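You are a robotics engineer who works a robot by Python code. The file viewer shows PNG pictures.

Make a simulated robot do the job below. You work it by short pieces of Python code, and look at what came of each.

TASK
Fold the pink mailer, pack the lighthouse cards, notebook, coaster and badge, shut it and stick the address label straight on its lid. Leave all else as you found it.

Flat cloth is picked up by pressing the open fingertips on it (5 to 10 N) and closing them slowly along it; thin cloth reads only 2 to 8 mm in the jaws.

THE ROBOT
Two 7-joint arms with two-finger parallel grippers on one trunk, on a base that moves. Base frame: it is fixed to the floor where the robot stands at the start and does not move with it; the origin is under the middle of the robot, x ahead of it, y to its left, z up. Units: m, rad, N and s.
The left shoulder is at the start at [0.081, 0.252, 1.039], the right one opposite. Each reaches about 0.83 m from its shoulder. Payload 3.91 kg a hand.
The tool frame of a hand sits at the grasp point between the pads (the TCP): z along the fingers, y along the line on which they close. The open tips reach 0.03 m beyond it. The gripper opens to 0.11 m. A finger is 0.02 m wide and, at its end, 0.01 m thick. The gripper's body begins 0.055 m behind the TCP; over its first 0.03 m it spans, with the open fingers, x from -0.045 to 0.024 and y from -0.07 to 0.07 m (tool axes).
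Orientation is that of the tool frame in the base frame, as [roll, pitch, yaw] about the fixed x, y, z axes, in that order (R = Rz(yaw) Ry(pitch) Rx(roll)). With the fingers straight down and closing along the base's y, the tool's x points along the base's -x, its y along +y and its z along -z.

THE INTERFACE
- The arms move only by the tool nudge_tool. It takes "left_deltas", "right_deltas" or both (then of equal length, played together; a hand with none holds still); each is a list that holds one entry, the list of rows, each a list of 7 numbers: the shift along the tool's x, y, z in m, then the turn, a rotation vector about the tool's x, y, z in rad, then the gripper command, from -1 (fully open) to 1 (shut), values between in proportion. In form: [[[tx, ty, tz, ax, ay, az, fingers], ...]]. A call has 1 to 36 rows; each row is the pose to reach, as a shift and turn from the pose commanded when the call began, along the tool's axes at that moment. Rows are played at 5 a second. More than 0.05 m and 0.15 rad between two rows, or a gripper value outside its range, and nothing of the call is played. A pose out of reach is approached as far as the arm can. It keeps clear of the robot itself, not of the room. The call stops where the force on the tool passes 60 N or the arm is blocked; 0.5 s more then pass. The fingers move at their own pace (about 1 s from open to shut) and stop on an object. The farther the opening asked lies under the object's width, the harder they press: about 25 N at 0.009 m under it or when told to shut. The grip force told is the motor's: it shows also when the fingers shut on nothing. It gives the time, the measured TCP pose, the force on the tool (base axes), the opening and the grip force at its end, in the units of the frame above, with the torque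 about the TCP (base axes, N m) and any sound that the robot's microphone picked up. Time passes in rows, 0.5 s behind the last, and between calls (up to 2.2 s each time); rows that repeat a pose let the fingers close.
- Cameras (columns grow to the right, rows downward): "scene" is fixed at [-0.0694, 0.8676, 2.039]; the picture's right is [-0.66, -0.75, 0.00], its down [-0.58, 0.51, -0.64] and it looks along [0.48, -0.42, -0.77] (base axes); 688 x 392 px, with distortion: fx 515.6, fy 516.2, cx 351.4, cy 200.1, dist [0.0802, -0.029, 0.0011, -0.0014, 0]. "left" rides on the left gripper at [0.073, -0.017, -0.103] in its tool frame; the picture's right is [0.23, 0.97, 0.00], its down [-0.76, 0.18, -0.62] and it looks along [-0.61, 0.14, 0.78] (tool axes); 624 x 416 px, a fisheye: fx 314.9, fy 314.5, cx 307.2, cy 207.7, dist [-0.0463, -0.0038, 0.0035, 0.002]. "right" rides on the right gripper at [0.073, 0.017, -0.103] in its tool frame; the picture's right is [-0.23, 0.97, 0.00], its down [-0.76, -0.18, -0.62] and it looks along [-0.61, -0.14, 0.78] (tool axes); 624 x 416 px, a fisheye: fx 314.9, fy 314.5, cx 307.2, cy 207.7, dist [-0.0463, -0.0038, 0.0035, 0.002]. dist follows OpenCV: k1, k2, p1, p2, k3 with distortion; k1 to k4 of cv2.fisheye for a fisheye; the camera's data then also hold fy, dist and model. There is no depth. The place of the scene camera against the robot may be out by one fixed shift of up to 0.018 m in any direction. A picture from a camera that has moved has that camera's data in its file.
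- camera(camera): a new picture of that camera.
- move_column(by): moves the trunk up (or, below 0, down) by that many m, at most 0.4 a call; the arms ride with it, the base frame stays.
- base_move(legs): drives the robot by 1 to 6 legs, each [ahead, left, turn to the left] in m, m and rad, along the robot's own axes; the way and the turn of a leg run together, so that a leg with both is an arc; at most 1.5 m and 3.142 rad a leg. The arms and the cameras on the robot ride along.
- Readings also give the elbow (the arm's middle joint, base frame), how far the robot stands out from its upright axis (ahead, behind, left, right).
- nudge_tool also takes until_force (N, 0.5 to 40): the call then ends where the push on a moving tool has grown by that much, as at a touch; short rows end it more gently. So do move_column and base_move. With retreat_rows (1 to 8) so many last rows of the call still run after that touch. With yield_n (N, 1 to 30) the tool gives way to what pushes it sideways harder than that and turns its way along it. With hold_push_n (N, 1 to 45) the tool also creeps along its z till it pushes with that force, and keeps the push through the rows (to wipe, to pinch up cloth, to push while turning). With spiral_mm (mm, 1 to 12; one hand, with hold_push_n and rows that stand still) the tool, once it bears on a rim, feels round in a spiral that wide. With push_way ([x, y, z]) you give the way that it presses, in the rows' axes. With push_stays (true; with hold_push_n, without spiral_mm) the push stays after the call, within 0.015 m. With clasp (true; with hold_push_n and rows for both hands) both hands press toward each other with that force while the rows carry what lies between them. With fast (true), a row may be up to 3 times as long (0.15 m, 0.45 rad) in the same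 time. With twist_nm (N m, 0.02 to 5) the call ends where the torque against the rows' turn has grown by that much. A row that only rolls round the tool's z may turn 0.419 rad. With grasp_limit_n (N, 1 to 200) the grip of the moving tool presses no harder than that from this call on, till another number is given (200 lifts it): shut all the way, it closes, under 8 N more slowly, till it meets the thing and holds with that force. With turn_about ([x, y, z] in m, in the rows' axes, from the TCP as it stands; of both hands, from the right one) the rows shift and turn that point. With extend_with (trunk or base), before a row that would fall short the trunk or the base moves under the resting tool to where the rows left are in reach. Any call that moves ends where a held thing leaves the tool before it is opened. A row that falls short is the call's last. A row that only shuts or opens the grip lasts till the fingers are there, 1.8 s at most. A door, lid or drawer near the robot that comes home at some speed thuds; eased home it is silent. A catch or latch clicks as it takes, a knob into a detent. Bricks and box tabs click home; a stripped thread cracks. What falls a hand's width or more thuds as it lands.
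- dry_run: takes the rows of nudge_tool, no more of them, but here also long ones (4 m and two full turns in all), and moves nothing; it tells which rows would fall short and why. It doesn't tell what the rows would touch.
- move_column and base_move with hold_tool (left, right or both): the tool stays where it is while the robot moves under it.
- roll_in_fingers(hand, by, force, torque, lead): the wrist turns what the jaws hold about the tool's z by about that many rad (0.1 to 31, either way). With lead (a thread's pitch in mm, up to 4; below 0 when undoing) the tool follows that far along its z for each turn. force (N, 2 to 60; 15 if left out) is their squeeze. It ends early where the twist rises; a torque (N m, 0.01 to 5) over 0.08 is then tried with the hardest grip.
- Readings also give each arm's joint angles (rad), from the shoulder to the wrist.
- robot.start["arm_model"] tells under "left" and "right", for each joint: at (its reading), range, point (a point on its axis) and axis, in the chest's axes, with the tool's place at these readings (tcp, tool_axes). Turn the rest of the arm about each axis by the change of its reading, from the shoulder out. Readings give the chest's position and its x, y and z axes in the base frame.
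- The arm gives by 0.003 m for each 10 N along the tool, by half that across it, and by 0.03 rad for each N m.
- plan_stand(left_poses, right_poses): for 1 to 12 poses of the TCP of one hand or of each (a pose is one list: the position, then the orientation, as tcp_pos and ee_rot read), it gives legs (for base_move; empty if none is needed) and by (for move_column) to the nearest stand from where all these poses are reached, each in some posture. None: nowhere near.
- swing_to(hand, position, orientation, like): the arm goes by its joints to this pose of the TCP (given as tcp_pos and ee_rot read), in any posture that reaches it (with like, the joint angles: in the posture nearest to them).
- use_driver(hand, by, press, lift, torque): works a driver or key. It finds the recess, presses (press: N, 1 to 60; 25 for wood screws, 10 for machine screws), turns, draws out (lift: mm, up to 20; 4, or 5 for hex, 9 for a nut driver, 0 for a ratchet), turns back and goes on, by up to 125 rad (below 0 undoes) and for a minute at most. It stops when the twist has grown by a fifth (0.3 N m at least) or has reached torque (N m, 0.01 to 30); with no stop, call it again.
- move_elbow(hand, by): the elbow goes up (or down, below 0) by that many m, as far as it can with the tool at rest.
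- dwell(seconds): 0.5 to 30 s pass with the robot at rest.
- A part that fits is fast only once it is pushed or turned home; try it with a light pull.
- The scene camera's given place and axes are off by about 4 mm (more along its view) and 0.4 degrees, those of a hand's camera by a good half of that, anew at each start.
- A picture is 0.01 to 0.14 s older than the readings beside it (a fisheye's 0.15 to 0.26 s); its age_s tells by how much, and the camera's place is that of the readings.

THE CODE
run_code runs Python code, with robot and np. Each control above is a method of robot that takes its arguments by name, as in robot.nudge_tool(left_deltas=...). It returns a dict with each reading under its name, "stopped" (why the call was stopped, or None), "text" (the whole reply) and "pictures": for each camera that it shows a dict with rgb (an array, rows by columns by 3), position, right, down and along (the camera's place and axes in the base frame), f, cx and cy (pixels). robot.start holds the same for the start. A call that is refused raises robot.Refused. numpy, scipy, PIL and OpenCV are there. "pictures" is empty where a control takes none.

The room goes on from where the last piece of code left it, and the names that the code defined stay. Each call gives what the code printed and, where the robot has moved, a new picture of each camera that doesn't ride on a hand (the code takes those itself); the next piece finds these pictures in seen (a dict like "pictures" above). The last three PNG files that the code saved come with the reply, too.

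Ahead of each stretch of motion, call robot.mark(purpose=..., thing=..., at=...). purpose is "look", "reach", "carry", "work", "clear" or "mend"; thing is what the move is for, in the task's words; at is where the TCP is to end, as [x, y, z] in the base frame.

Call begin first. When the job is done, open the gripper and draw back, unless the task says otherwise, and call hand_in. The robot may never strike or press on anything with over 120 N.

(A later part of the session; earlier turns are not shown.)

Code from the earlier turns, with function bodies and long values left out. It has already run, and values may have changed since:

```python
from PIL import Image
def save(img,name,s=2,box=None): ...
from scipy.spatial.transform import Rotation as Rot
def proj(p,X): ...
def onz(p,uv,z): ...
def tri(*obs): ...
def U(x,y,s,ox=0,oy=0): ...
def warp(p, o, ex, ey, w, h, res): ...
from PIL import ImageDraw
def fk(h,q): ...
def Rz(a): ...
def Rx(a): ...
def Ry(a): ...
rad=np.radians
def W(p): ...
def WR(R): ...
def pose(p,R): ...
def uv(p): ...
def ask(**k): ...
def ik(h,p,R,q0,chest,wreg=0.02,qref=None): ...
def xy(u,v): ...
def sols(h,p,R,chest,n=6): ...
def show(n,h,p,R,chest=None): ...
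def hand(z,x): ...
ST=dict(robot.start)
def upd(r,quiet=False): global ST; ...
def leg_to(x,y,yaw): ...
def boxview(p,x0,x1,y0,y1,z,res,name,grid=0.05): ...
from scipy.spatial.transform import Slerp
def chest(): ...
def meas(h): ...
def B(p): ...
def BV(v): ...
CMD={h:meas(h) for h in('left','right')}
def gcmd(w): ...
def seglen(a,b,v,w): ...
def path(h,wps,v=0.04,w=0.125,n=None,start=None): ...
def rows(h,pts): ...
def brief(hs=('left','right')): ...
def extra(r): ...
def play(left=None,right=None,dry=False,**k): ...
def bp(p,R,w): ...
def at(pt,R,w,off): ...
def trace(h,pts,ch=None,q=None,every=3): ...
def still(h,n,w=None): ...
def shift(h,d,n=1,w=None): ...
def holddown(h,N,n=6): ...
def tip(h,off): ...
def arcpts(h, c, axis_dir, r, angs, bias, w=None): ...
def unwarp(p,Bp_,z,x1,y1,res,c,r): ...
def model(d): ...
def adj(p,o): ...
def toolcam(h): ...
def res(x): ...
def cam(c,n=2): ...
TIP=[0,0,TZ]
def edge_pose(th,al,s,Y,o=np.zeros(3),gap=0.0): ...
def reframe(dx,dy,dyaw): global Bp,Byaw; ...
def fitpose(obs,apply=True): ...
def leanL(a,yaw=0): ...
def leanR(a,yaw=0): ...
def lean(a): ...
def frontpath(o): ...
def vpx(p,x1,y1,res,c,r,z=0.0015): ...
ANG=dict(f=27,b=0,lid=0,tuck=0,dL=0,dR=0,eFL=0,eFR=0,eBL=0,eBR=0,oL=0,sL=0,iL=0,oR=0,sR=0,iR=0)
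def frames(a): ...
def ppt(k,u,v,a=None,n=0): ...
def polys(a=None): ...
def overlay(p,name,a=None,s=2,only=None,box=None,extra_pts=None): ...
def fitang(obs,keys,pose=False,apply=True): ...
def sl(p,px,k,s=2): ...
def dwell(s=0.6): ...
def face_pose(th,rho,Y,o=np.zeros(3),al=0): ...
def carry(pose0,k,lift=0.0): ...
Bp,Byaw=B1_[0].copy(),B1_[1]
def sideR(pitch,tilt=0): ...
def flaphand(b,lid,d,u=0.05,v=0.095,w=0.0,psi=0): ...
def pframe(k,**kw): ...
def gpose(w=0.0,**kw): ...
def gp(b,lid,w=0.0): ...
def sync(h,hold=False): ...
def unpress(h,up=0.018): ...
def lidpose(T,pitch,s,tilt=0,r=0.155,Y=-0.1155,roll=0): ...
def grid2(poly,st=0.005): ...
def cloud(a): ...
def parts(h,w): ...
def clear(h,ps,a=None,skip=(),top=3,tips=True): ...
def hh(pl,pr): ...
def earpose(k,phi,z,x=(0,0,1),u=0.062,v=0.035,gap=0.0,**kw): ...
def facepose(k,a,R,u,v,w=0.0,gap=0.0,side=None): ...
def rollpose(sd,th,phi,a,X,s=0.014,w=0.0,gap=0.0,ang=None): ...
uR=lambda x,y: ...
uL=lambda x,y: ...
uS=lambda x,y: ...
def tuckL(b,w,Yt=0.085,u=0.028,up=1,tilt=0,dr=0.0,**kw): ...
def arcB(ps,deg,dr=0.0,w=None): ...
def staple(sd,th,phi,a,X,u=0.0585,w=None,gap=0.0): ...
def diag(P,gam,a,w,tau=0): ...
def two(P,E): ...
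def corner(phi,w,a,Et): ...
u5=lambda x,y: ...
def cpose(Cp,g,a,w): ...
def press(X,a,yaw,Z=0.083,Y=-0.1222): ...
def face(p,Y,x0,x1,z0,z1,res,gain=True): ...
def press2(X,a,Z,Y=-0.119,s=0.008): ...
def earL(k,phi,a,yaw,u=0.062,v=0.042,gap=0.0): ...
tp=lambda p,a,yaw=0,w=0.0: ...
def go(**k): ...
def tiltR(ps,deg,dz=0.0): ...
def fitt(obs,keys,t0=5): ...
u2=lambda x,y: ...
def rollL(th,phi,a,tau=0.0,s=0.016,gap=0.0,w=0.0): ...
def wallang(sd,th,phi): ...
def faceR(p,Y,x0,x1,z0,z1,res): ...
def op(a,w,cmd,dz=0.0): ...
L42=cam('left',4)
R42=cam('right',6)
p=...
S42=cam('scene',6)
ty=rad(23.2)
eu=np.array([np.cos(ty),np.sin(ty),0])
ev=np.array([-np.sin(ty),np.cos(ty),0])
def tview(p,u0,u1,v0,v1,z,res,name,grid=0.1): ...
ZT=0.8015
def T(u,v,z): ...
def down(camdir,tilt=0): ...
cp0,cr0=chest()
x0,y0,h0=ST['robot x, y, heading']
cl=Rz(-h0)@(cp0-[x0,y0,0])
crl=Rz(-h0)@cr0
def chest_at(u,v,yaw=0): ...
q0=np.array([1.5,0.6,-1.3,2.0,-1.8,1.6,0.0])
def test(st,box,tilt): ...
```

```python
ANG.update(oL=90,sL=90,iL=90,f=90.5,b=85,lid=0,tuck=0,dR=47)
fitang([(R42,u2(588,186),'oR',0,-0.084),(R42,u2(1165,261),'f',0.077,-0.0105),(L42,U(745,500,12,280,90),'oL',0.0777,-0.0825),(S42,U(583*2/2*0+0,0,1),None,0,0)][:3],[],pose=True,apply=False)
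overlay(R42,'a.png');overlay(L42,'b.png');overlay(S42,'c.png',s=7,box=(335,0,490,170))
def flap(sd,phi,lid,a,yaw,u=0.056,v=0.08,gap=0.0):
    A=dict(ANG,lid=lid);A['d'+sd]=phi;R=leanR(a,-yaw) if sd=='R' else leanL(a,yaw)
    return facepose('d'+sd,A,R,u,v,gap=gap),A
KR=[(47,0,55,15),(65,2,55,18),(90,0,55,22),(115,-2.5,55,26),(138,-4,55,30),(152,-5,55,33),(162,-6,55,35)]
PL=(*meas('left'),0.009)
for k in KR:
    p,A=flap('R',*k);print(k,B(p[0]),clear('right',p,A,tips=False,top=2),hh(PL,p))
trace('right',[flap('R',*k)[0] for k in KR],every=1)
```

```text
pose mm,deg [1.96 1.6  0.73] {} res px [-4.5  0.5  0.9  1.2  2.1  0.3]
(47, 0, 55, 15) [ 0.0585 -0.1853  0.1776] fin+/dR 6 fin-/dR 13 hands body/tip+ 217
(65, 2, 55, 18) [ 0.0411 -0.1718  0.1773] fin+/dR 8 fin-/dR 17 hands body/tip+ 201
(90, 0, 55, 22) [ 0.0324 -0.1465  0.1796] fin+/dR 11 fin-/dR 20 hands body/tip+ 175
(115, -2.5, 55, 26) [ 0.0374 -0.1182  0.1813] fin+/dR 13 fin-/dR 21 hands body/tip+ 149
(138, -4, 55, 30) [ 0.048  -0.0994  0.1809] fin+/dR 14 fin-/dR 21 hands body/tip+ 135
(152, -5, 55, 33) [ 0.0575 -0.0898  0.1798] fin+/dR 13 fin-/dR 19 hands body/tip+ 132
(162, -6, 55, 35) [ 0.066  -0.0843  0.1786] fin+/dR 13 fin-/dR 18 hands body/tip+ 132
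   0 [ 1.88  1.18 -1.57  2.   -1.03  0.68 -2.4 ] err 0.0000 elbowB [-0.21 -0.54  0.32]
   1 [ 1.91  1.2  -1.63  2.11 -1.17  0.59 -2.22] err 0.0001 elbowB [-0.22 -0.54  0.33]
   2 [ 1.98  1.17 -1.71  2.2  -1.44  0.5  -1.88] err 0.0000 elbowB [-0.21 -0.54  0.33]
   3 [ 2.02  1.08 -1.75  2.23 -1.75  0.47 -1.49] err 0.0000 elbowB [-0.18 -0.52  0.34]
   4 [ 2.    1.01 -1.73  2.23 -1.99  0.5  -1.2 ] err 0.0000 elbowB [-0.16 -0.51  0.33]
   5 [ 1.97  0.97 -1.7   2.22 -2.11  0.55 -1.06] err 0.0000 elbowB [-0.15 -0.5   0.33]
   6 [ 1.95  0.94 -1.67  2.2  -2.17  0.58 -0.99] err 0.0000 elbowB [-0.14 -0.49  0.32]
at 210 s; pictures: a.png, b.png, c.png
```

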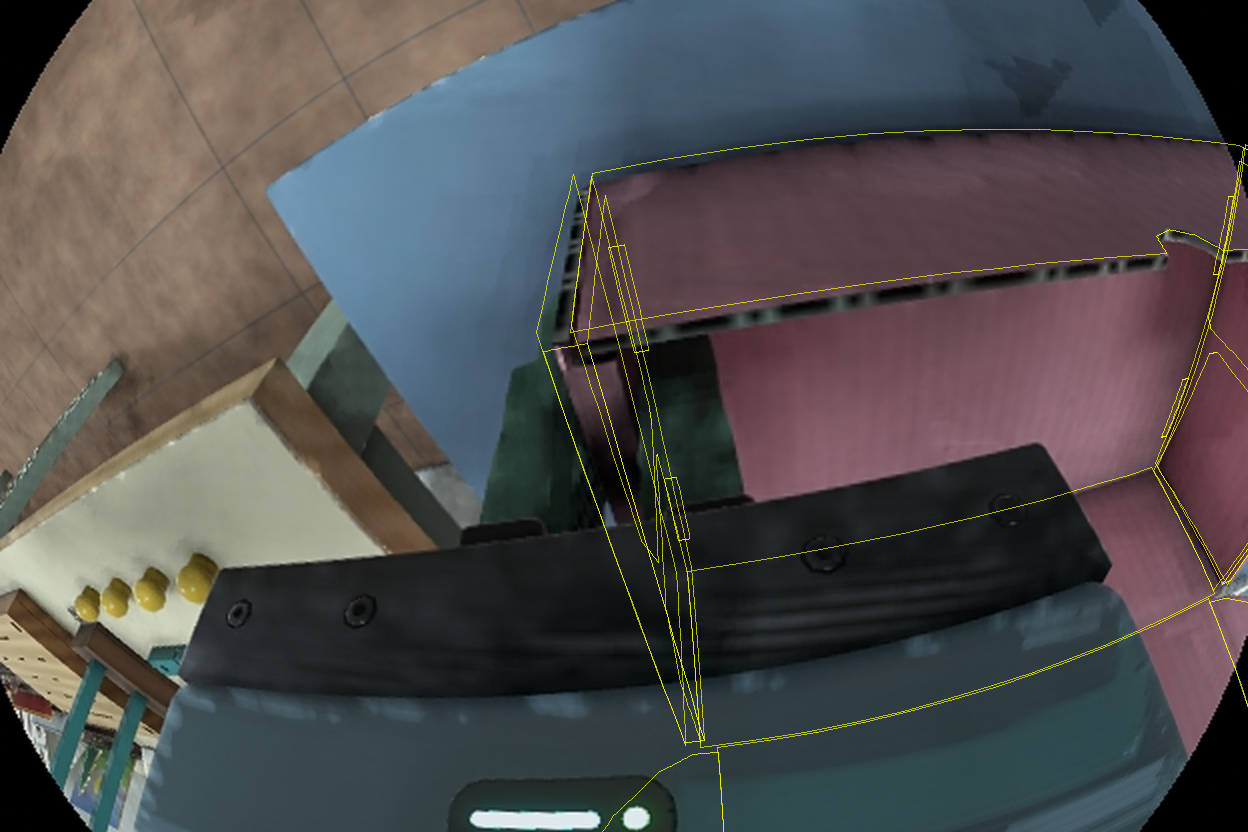

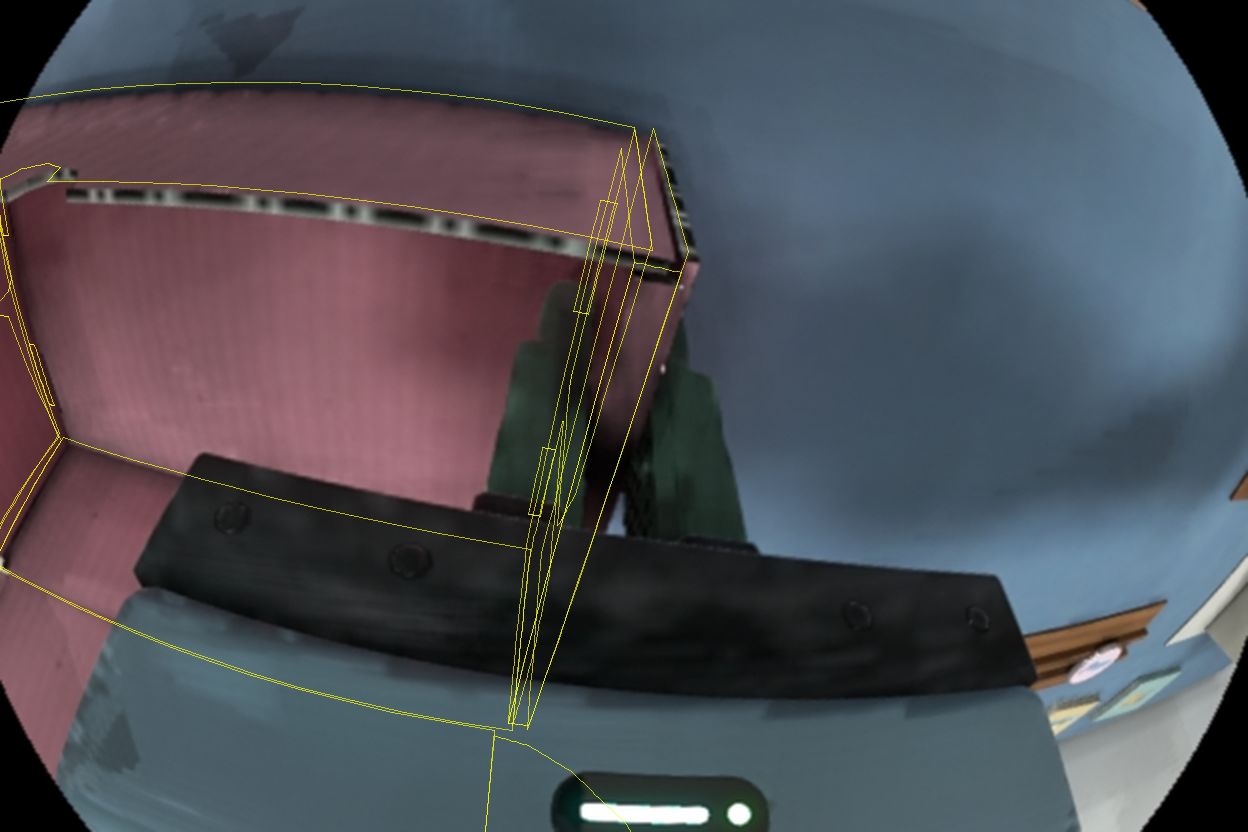

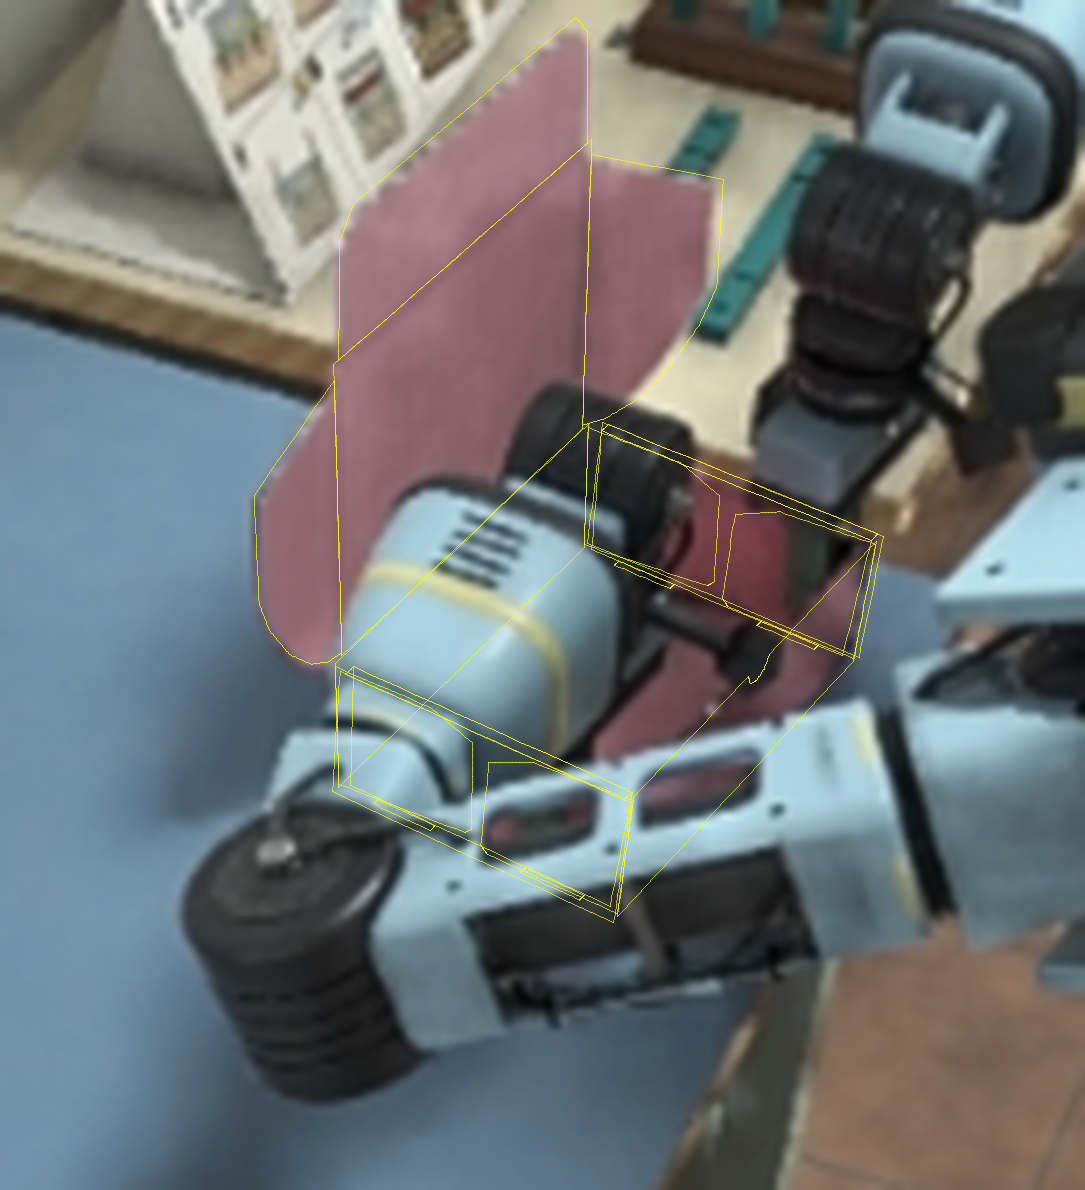

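```python
reframe(0.0025,0.0025,0.3)
pm,Rm_=meas('right');sync('right');p,R=CMD['right'];print(B(pm),B(p))
a0=(pm.copy(),Rm_,0.0);a1=(pm+[0,0,0.004],Rm_,0.028);a2=(pm+[0,0,0.045],Rm_,0.028)
s,_=flap('R',47,0,55,15,gap=0.012)
Sl=Slerp([0,1],Rot.from_matrix([Rm_,s[1]]))
m1=(W([-0.05,-0.145,0.145]),Sl(0.25).as_matrix(),0.02);m2=(W([0.0,-0.205,0.18]),Sl(0.75).as_matrix(),0.0);m3=(W([0.055,-0.21,0.183]),s[1],0.0)
P=[a0,a1]+path('right',[a2,m1,m2,m3,s],start=a1,v=0.03)
print(len(P),[clear('right',p,top=1) for p in P[3:]])
robot.mark(purpose='reach',thing='pink mailer: right dust flap',at=list(map(float,s[0])))
go(right=P,left=shift('left',[0,0.0005,0.004],2))
R43=cam('right');S43=cam('scene');overlay(R43,'a.png');overlay(S43,'c.png',s=7,box=(335,0,490,170))
```

```text
[-0.0582 -0.1225  0.0567] [-0.0586 -0.1225  0.0522]
13 ['tip+/iR 10', 'tip+/iR 28', 'tip+/sR 44', 'body/dR 49', 'body/dR 47', 'tip+/dR 50', 'tip+/dR 38', 'tip+/dR 24', 'tip+/dR 18', 'tip+/dR 12']
  >> left joints allow a turn about the tool's z of: [1.396, -4.712]
  >> right joints allow a turn about the tool's z of: [6.109, -0.524]
  >> stops so far: 1, the hardest at 67 N
t 213.6 stopped None
left tcpB [-0.0433  0.123   0.0564] zB [ 0.01   0.007 -1.   ] F_B [-1.   4.6 19.9] T_B [-0.04 -0.15  0.16] w 0.0092 gf 20.1 q [ 1.54  0.61 -1.39  2.14 -1.96  1.7  -1.66] elb z 1.0213 err mm [-0.2 -0.   4.5]
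right tcpB [ 0.0652 -0.193   0.1763] zB [ 0.21   0.781 -0.588] F_B [ 0.5 -0.5 -0.1] T_B [ 0.01  0.02 -0.01] w 0.0 gf 19.5 q [ 1.84  1.16 -1.54  1.96 -1.03  0.71 -2.42] elb z 1.1223 err mm [-1.4  1.1 -0.6]
at 214 s; pictures: scene, a.png, c.png
```

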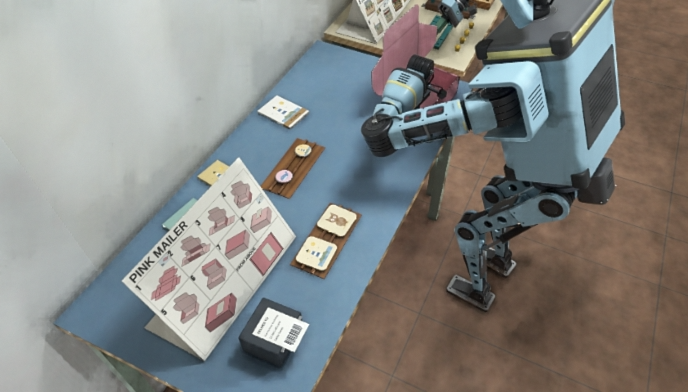

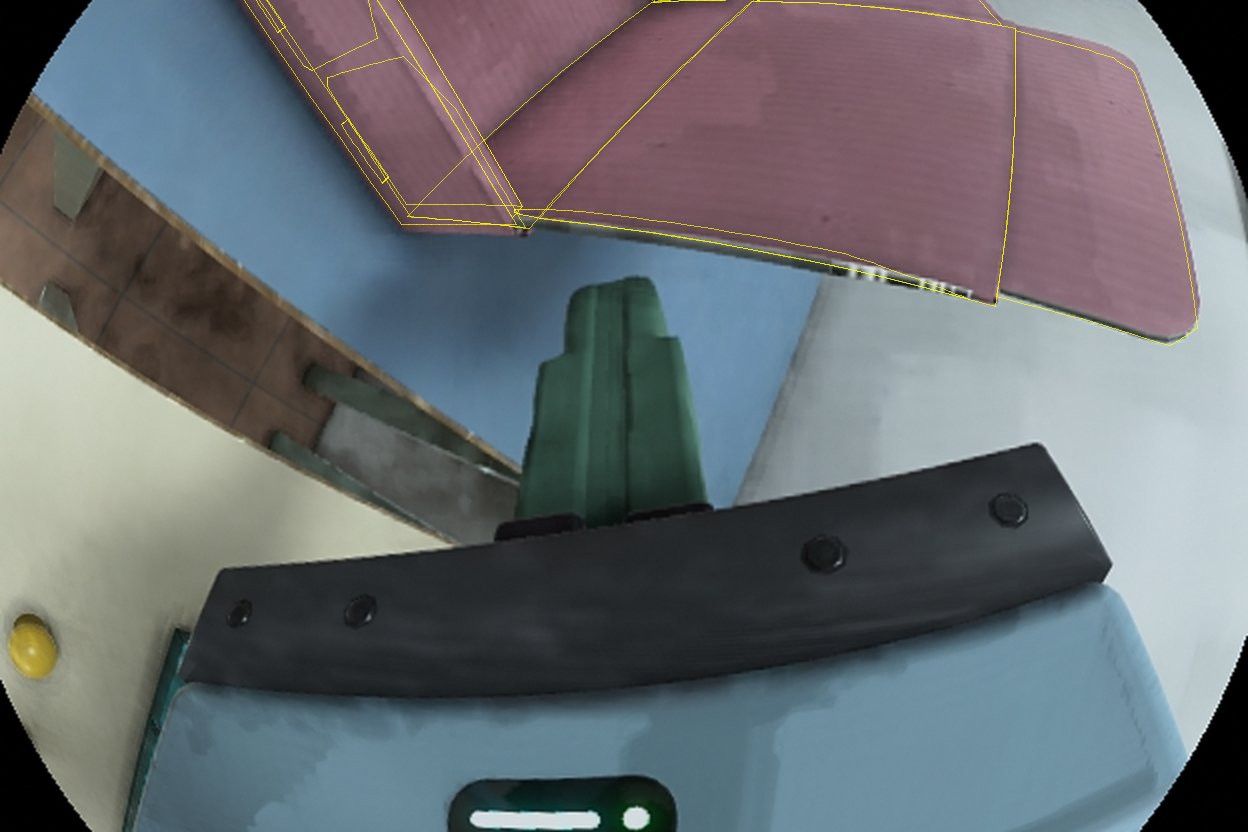

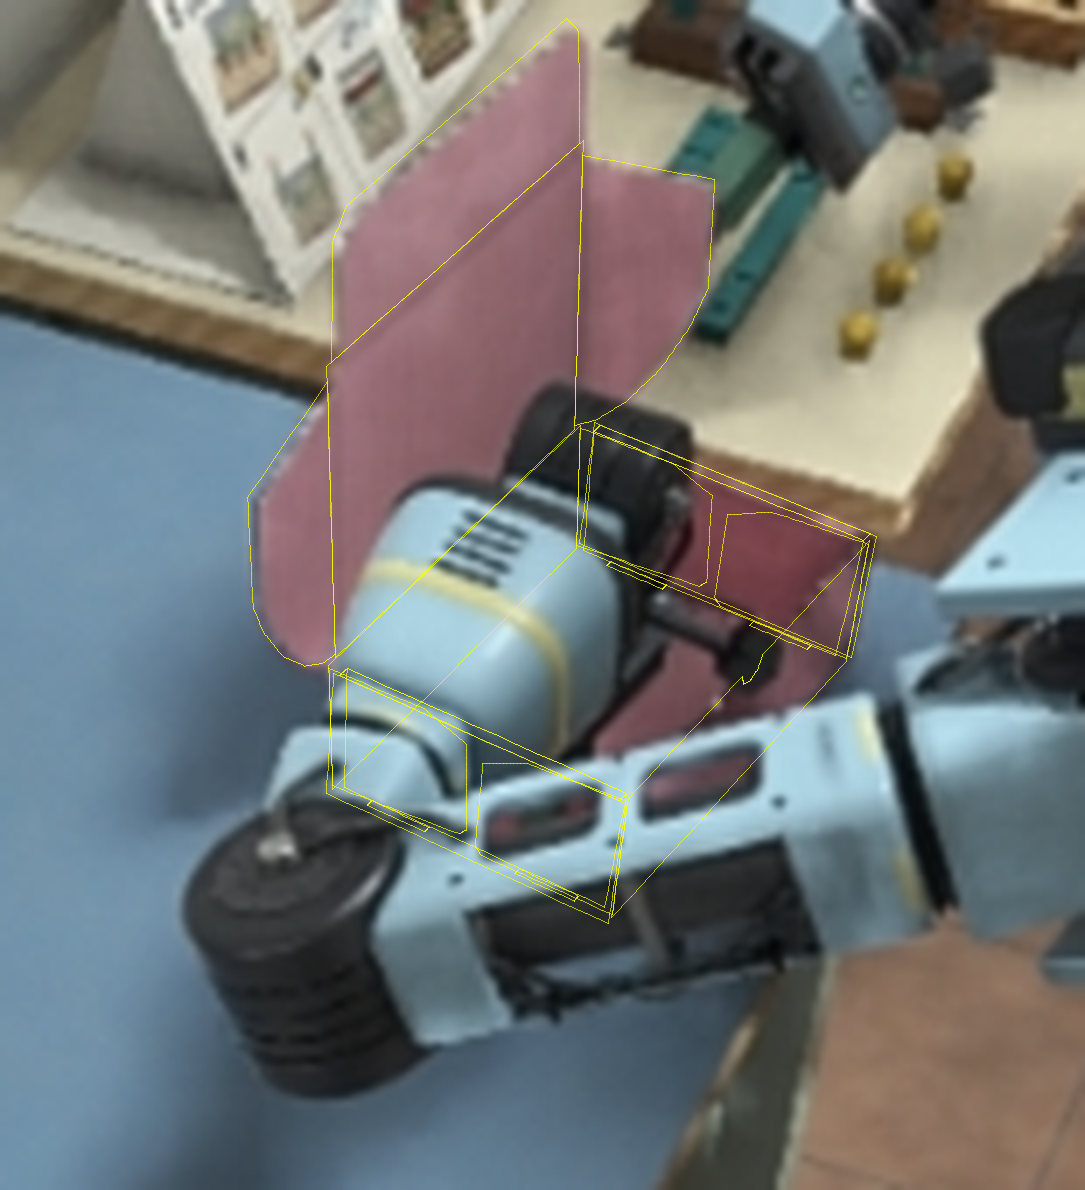

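```python
KR=[(47,0,55,15),(65,2,55,18),(90,0,55,22),(115,-2.5,55,26),(138,-4,55,30),(152,-5,55,33),(162,-6,55,35)]
for k in KR:
    ps,A=flap('R',*k); print(k,B(ps[0]).round(3),clear('right',ps,A,skip=('dR',)),'|',clear('right',ps,A,tips=False,top=2),hh((*CMD['left'],0.009),ps))
brief()
ps_=cam('scene'); overlay(ps_,'s.png',s=4,box=(330,60,600,290))
pr=cam('right'); overlay(pr,'r.png',s=1.6)
pl=cam('left'); overlay(pl,'l.png',s=1.6)
```

```text
(47, 0, 55, 15) [ 0.059 -0.185  0.178] tip+/lid 49 tip-/lid 54 fin+/lid 62 | fin+/dR 6 fin-/dR 13 hands body/tip+ 215
(65, 2, 55, 18) [ 0.041 -0.172  0.177] tip+/lid 47 tip-/lid 51 fin+/lid 58 | fin+/dR 8 fin-/dR 17 hands body/tip+ 198
(90, 0, 55, 22) [ 0.032 -0.146  0.18 ] tip+/lid 46 tip-/lid 48 fin+/lid 54 | fin+/dR 11 fin-/dR 20 hands body/tip+ 172
(115, -2.5, 55, 26) [ 0.037 -0.118  0.181] tip+/lid 43 tip-/lid 44 body/tuck 50 | fin+/dR 13 fin-/dR 21 hands body/tip+ 147
(138, -4, 55, 30) [ 0.048 -0.099  0.181] tip+/lid 33 tip-/lid 34 body/tuck 38 | fin+/dR 14 fin-/dR 21 hands body/tip+ 134
(152, -5, 55, 33) [ 0.057 -0.09   0.18 ] tip+/lid 24 tip-/lid 25 body/tuck 31 | fin+/dR 13 fin-/dR 19 hands body/tip+ 130
(162, -6, 55, 35) [ 0.066 -0.084  0.179] tip+/lid 16 tip-/lid 18 body/tuck 25 | fin+/dR 13 fin-/dR 18 hands body/tip+ 131
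left tcpB [-0.0433  0.123   0.0564] zB [ 0.01   0.007 -1.   ] F_B [-1.   4.6 19.9] T_B [-0.04 -0.15  0.16] w 0.0092 gf 20.1 q [ 1.54  0.61 -1.39  2.14 -1.96  1.7  -1.66] elb z 1.0213 err mm [-0.2 -0.   4.5]
right tcpB [ 0.0652 -0.193   0.1763] zB [ 0.21   0.781 -0.588] F_B [ 0.5 -0.5 -0.1] T_B [ 0.01  0.02 -0.01] w 0.0 gf 19.5 q [ 1.84  1.16 -1.54  1.96 -1.03  0.71 -2.42] elb z 1.1223 err mm [-1.4  1.1 -0.6]
at 214 s; pictures: s.png, r.png, l.png
```

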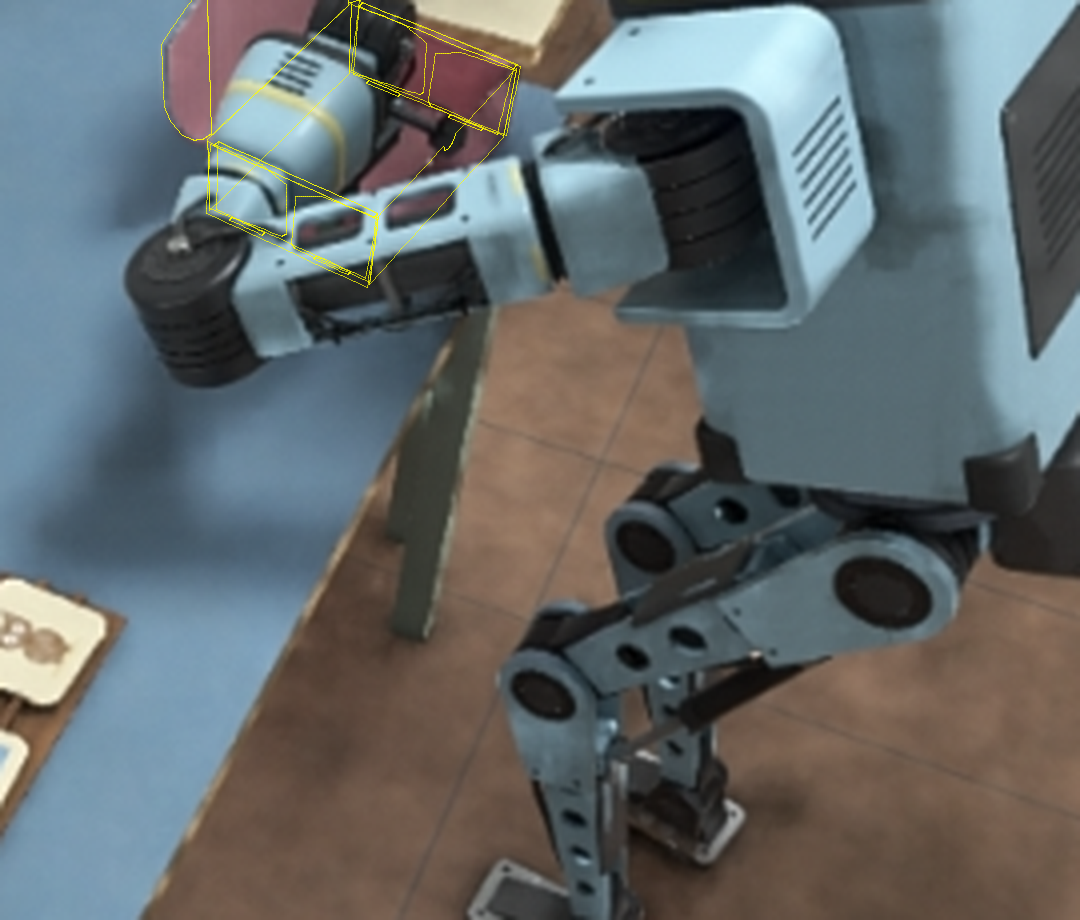

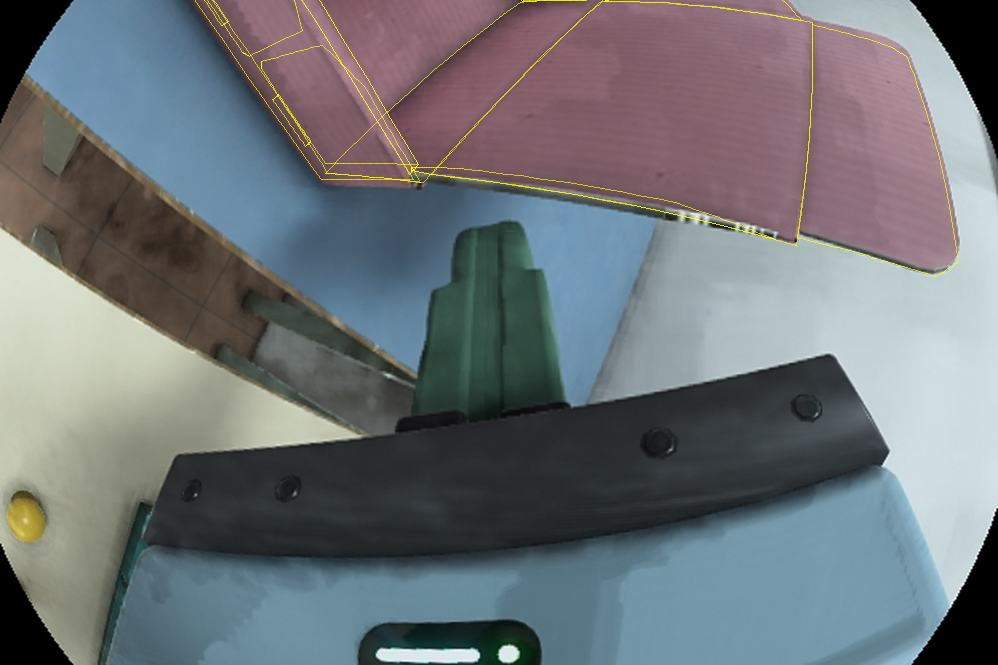

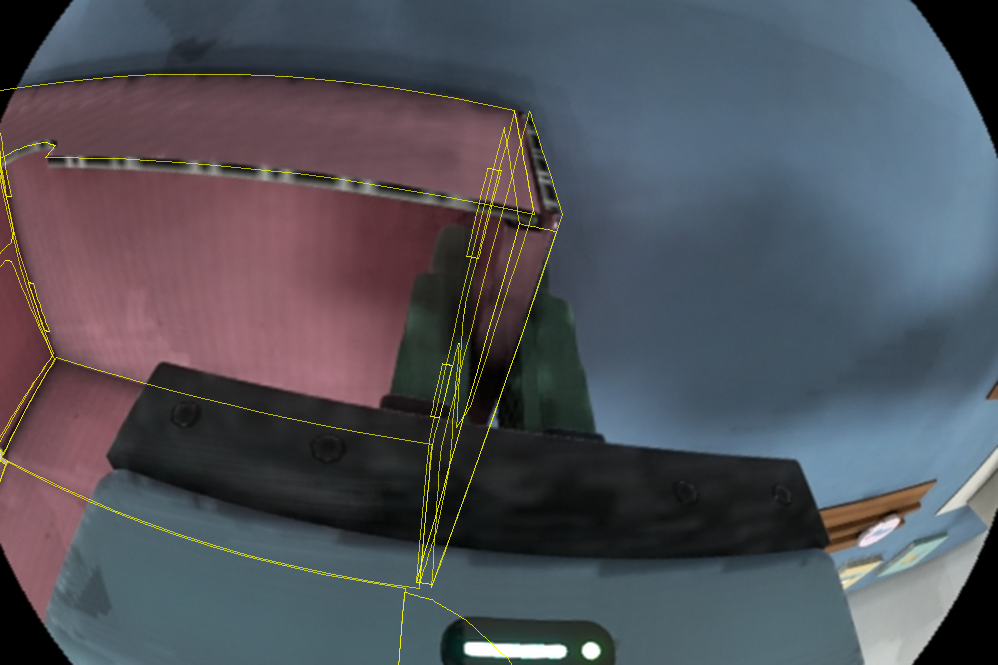

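```python
wps=[flap('R',*k)[0] for k in KR]
robot.mark(purpose='work',thing='right dust flap of the pink mailer',at=list(map(float,wps[-1][0])))
r=go(right=path('right',wps[:5],v=0.018,w=0.1))
pr=cam('right'); overlay(pr,'r.png',a=flap('R',*KR[4])[1],s=1.6)
```

```text
>> right joints allow a turn about the tool's z of: [5.236, -2.793]
  >> stops so far: 1, the hardest at 67 N
t 215.4 stopped None
right tcpB [ 0.0477 -0.0992  0.1803] zB [ 0.411  0.702 -0.581] F_B [-1.2 -2.8 -0.6] T_B [-0.05  0.01 -0.06] w 0.0 gf 19.4 q [ 1.95  1.   -1.67  2.22 -1.99  0.54 -1.23] elb z 1.1299 err mm [-0.2  0.2 -0.6]
at 215 s; pictures: scene, r.png
```

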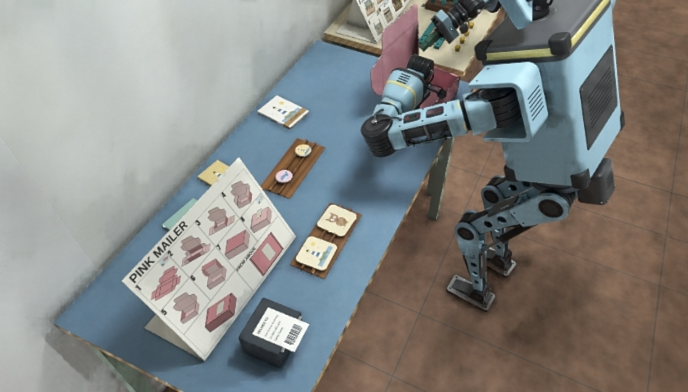

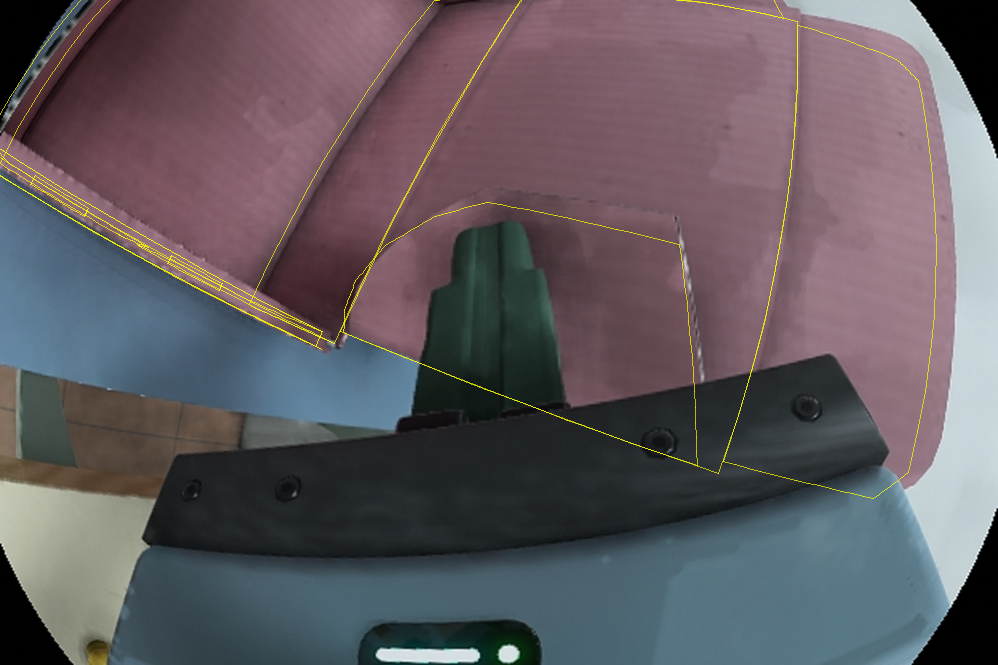

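```python
P=polys(flap('R',*KR[4])[1])
o,e,s,n=frames(flap('R',*KR[4])[1])['dR']; print([( round((q-o)@e,4),round((q-o)@s,4)) for q in P['dR']])
o,e,s,n=frames(flap('R',*KR[4])[1])['tuck']; print([( round((q-o)@e,4),round((q-o)@s,4)) for q in P['tuck']])
for lid,d in((-2,143),(0,147)):
    overlay(pr,'r%d.png'%d,a=dict(ANG,lid=lid,dR=d),s=1.6)
```

```text
[(np.float64(-0.0), np.float64(0.002)), (np.float64(0.012), np.float64(0.004)), (np.float64(0.027), np.float64(0.012)), (np.float64(0.045), np.float64(0.029)), (np.float64(0.06), np.float64(0.052)), (np.float64(0.068), np.float64(0.072)), (np.float64(0.068), np.float64(0.132)), (np.float64(0.0), np.float64(0.155))]
[(np.float64(0.0), np.float64(-0.1115)), (np.float64(0.059), np.float64(-0.108)), (np.float64(0.071), np.float64(-0.096)), (np.float64(0.071), np.float64(0.096)), (np.float64(0.059), np.float64(0.108)), (np.float64(0.0), np.float64(0.1115))]
at 215 s; pictures: r143.png, r147.png
```

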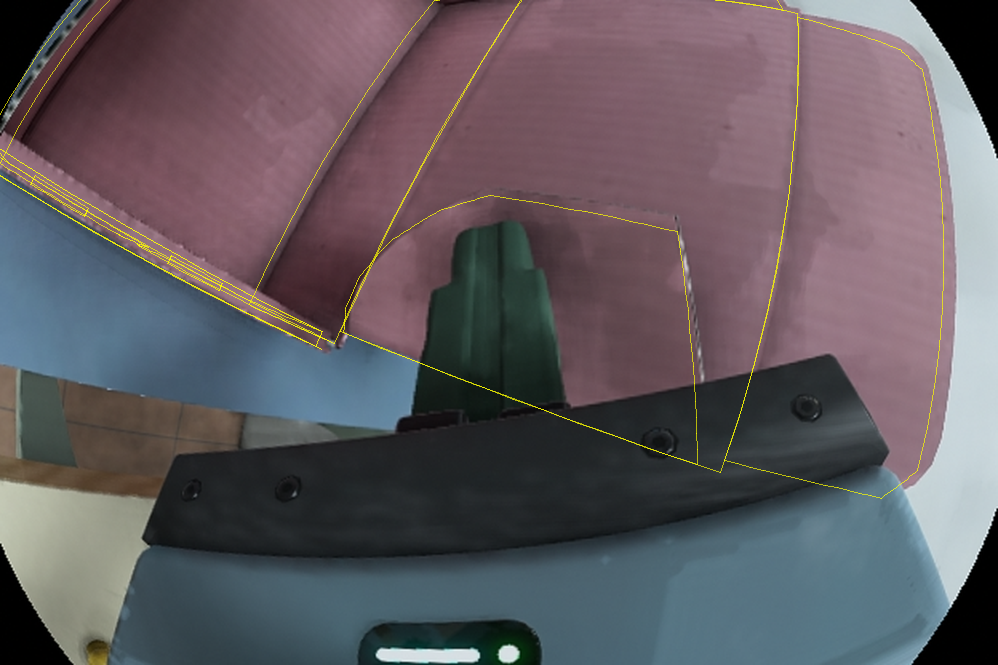

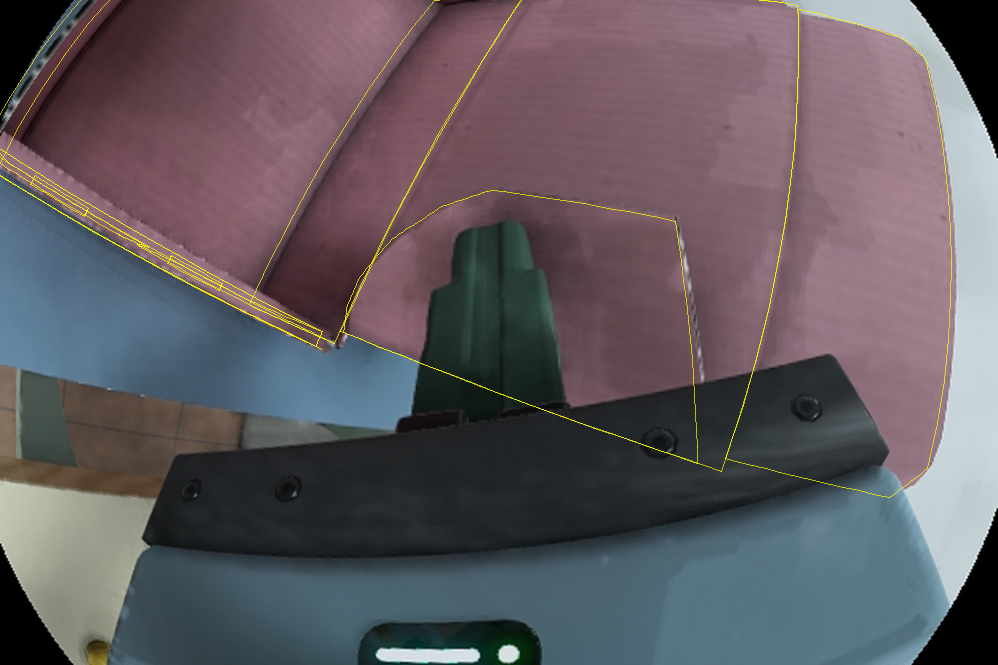

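```python
K2=[(156,-0.5,55,33),(168,-1,55,35)]
wps=[flap('R',*k)[0] for k in K2]
for k in K2: ps,A=flap('R',*k); print(B(ps[0]),clear('right',ps,A,skip=('dR',)))
robot.mark(purpose='work',thing='right dust flap of the pink mailer',at=list(map(float,wps[-1][0])))
r=go(right=path('right',wps,v=0.005,w=0.05),until_force=7)
pr=cam('right'); overlay(pr,'r.png',a=flap('R',*K2[-1])[1],s=1.6)
```

```text
[ 0.0533 -0.0879  0.1777] body/tuck 20 tip+/lid 21 tip-/lid 23
[ 0.0631 -0.0821  0.1769] tip+/lid 11 body/tuck 12 tip-/lid 13
  >> right joints allow a turn about the tool's z of: [5.061, -2.967]
  >> stops so far: 1, the hardest at 67 N
t 216.9 stopped None
right tcpB [ 0.0642 -0.0823  0.1754] zB [ 0.466  0.67  -0.577] F_B [-0.  -1.4  0.2] T_B [-0.01 -0.01  0.  ] w 0.0 gf 20.0 q [ 1.92  0.92 -1.64  2.2  -2.18  0.6  -1.  ] elb z 1.115 err mm [ 1.1 -0.3 -1.5]
at 217 s; pictures: scene, r.png
```

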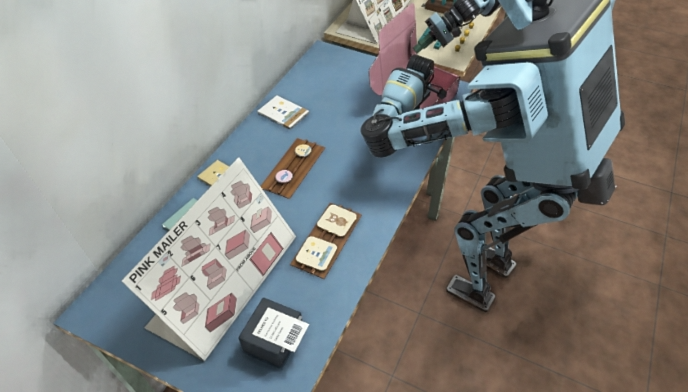

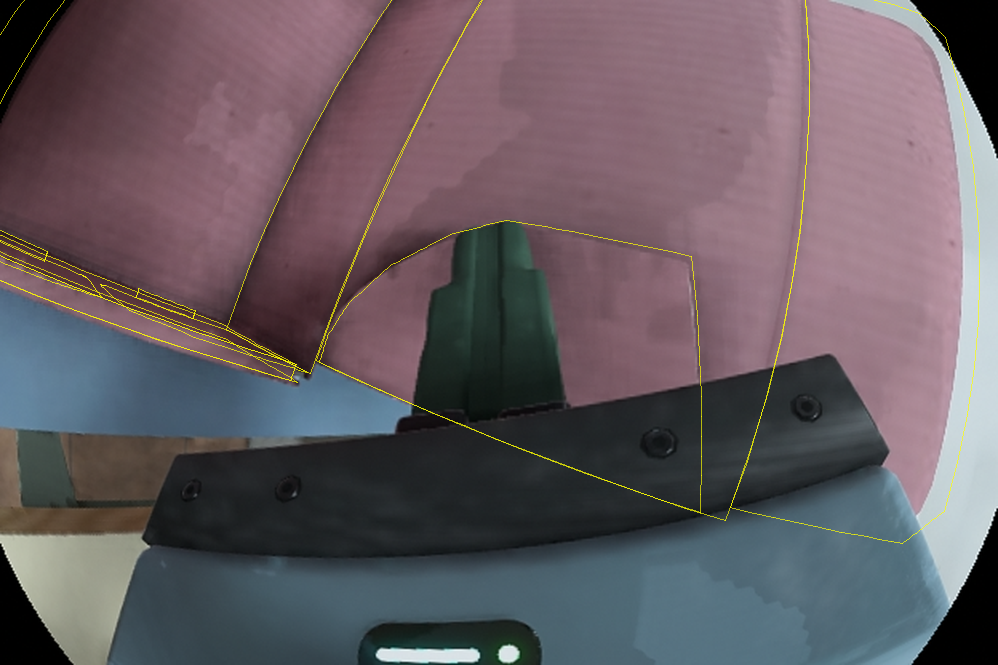

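```python
back=[flap('R',*k)[0] for k in [(145,0,55,31),(118,0,55,26),(92,0,55,22),(72,0,53,18)]]
Rv=leanR(0)
wps=back+[at((-0.005,-0.155,0.150),leanR(35,-8),0.02,TIP),bp((-0.043,-0.125,0.135),leanR(6),0.04),bp((-0.043,-0.1225,0.118),Rv,0.04)]
pts=path('right',wps,v=0.022,w=0.12)
A=dict(ANG,dR=78)
for i,p in enumerate(pts): print(i,B(p[0]).round(3),round(p[2],3),clear('right',p,A),hh((*CMD['left'],0.009),p))
trace('right',pts)
play(right=pts,dry=True)
```

```text
0 [ 0.046 -0.095  0.178] 0.0 fin-/dR -4 fin+/dR -2 body/dR 3 hands body/tip+ 129
1 [ 0.035 -0.113  0.179] 0.0 fin-/dR -6 fin+/dR -5 tip-/dR 10 hands body/tip+ 141
2 [ 0.032 -0.135  0.18 ] 0.0 fin+/dR -8 tip-/dR -3 tip+/dR -2 hands body/tip+ 161
3 [ 0.037 -0.156  0.18 ] 0.0 tip+/dR -1 tip-/dR 3 fin+/dR 7 hands body/tip+ 183
4 [ 0.037 -0.169  0.18 ] 0.003 tip+/dR 9 tip-/dR 16 fin+/dR 18 hands body/tip+ 194
5 [ 0.021 -0.173  0.178] 0.01 tip+/dR 13 fin+/dR 22 tip-/dR 26 hands body/tip+ 195
6 [ 0.002 -0.173  0.175] 0.016 tip+/dR 19 fin+/dR 26 tip-/dR 37 hands body/tip+ 193
7 [-0.012 -0.169  0.172] 0.022 tip+/dR 29 fin+/dR 33 body/dR 41 hands body/tip+ 189
8 [-0.023 -0.16   0.166] 0.026 body/dR 27 tip+/dR 40 fin+/dR 41 hands body/tip+ 179
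9 [-0.033 -0.147  0.158] 0.031 body/dR 23 tip+/dR 51 fin+/dR 51 hands body/body 160
10 [-0.04  -0.134  0.148] 0.035 body/dR 28 tip-/sR 40 tip-/oR 40 hands body/body 136
11 [-0.043 -0.125  0.136] 0.04 tip-/sR 30 body/dR 30 tip-/oR 30 hands body/body 117
12 [-0.043 -0.123  0.118] 0.04 tip-/sR 18 tip-/oR 18 tip+/sR 19 hands body/body 105
   0 [ 1.95  0.99 -1.69  2.23 -2.06  0.54 -1.13] err 0.0000 elbowB [-0.16 -0.51  0.33]
   3 [ 2.05  1.16 -1.78  2.15 -1.28  0.51 -2.04] err 0.0001 elbowB [-0.21 -0.54  0.34]
   6 [ 2.16  1.14 -1.8   2.19 -1.28  0.84 -2.07] err 0.0000 elbowB [-0.2  -0.54  0.36]
   9 [ 2.26  0.93 -1.86  2.26 -1.46  1.07 -1.8 ] err 0.0000 elbowB [-0.15 -0.49  0.39]
   12 [ 2.27  0.61 -1.96  2.2  -1.55  1.26 -1.6 ] err 0.0000 elbowB [-0.08 -0.41  0.4 ]
13 rows: every row is in reach
at 217 s; pictures: scene
```

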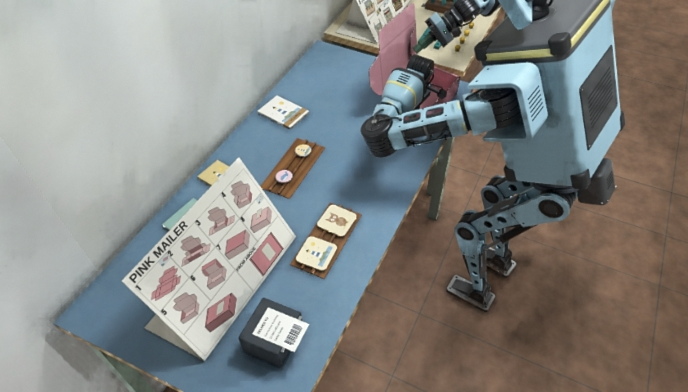

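```python
robot.mark(purpose='reach',thing='right wall of the pink mailer',at=list(map(float,wps[-1][0])))
r=go(right=pts)
pr=cam('right'); overlay(pr,'r.png',a=dict(ANG,dR=82),s=1.6)
ps_=cam('scene'); overlay(ps_,'s.png',a=dict(ANG,dR=82),s=6,box=(350,0,490,130))
pl=cam('left'); overlay(pl,'l.png',a=dict(ANG,dR=82),s=1.6)
```

```text
>> right joints allow a turn about the tool's z of: [4.538, -1.396]
  >> stops so far: 1, the hardest at 67 N
t 219.9 stopped None
right tcpB [-0.0432 -0.1227  0.1191] zB [ 0.001 -0.012 -1.   ] F_B [-0.4  0.4  0.7] T_B [-0.   -0.02  0.01] w 0.0399 gf 0.1 q [ 2.25  0.61 -1.92  2.2  -1.55  1.3  -1.6 ] elb z 1.1974 err mm [-0.2 -0.2  1.1]
at 220 s; pictures: scene, r.png, s.png, l.png
```

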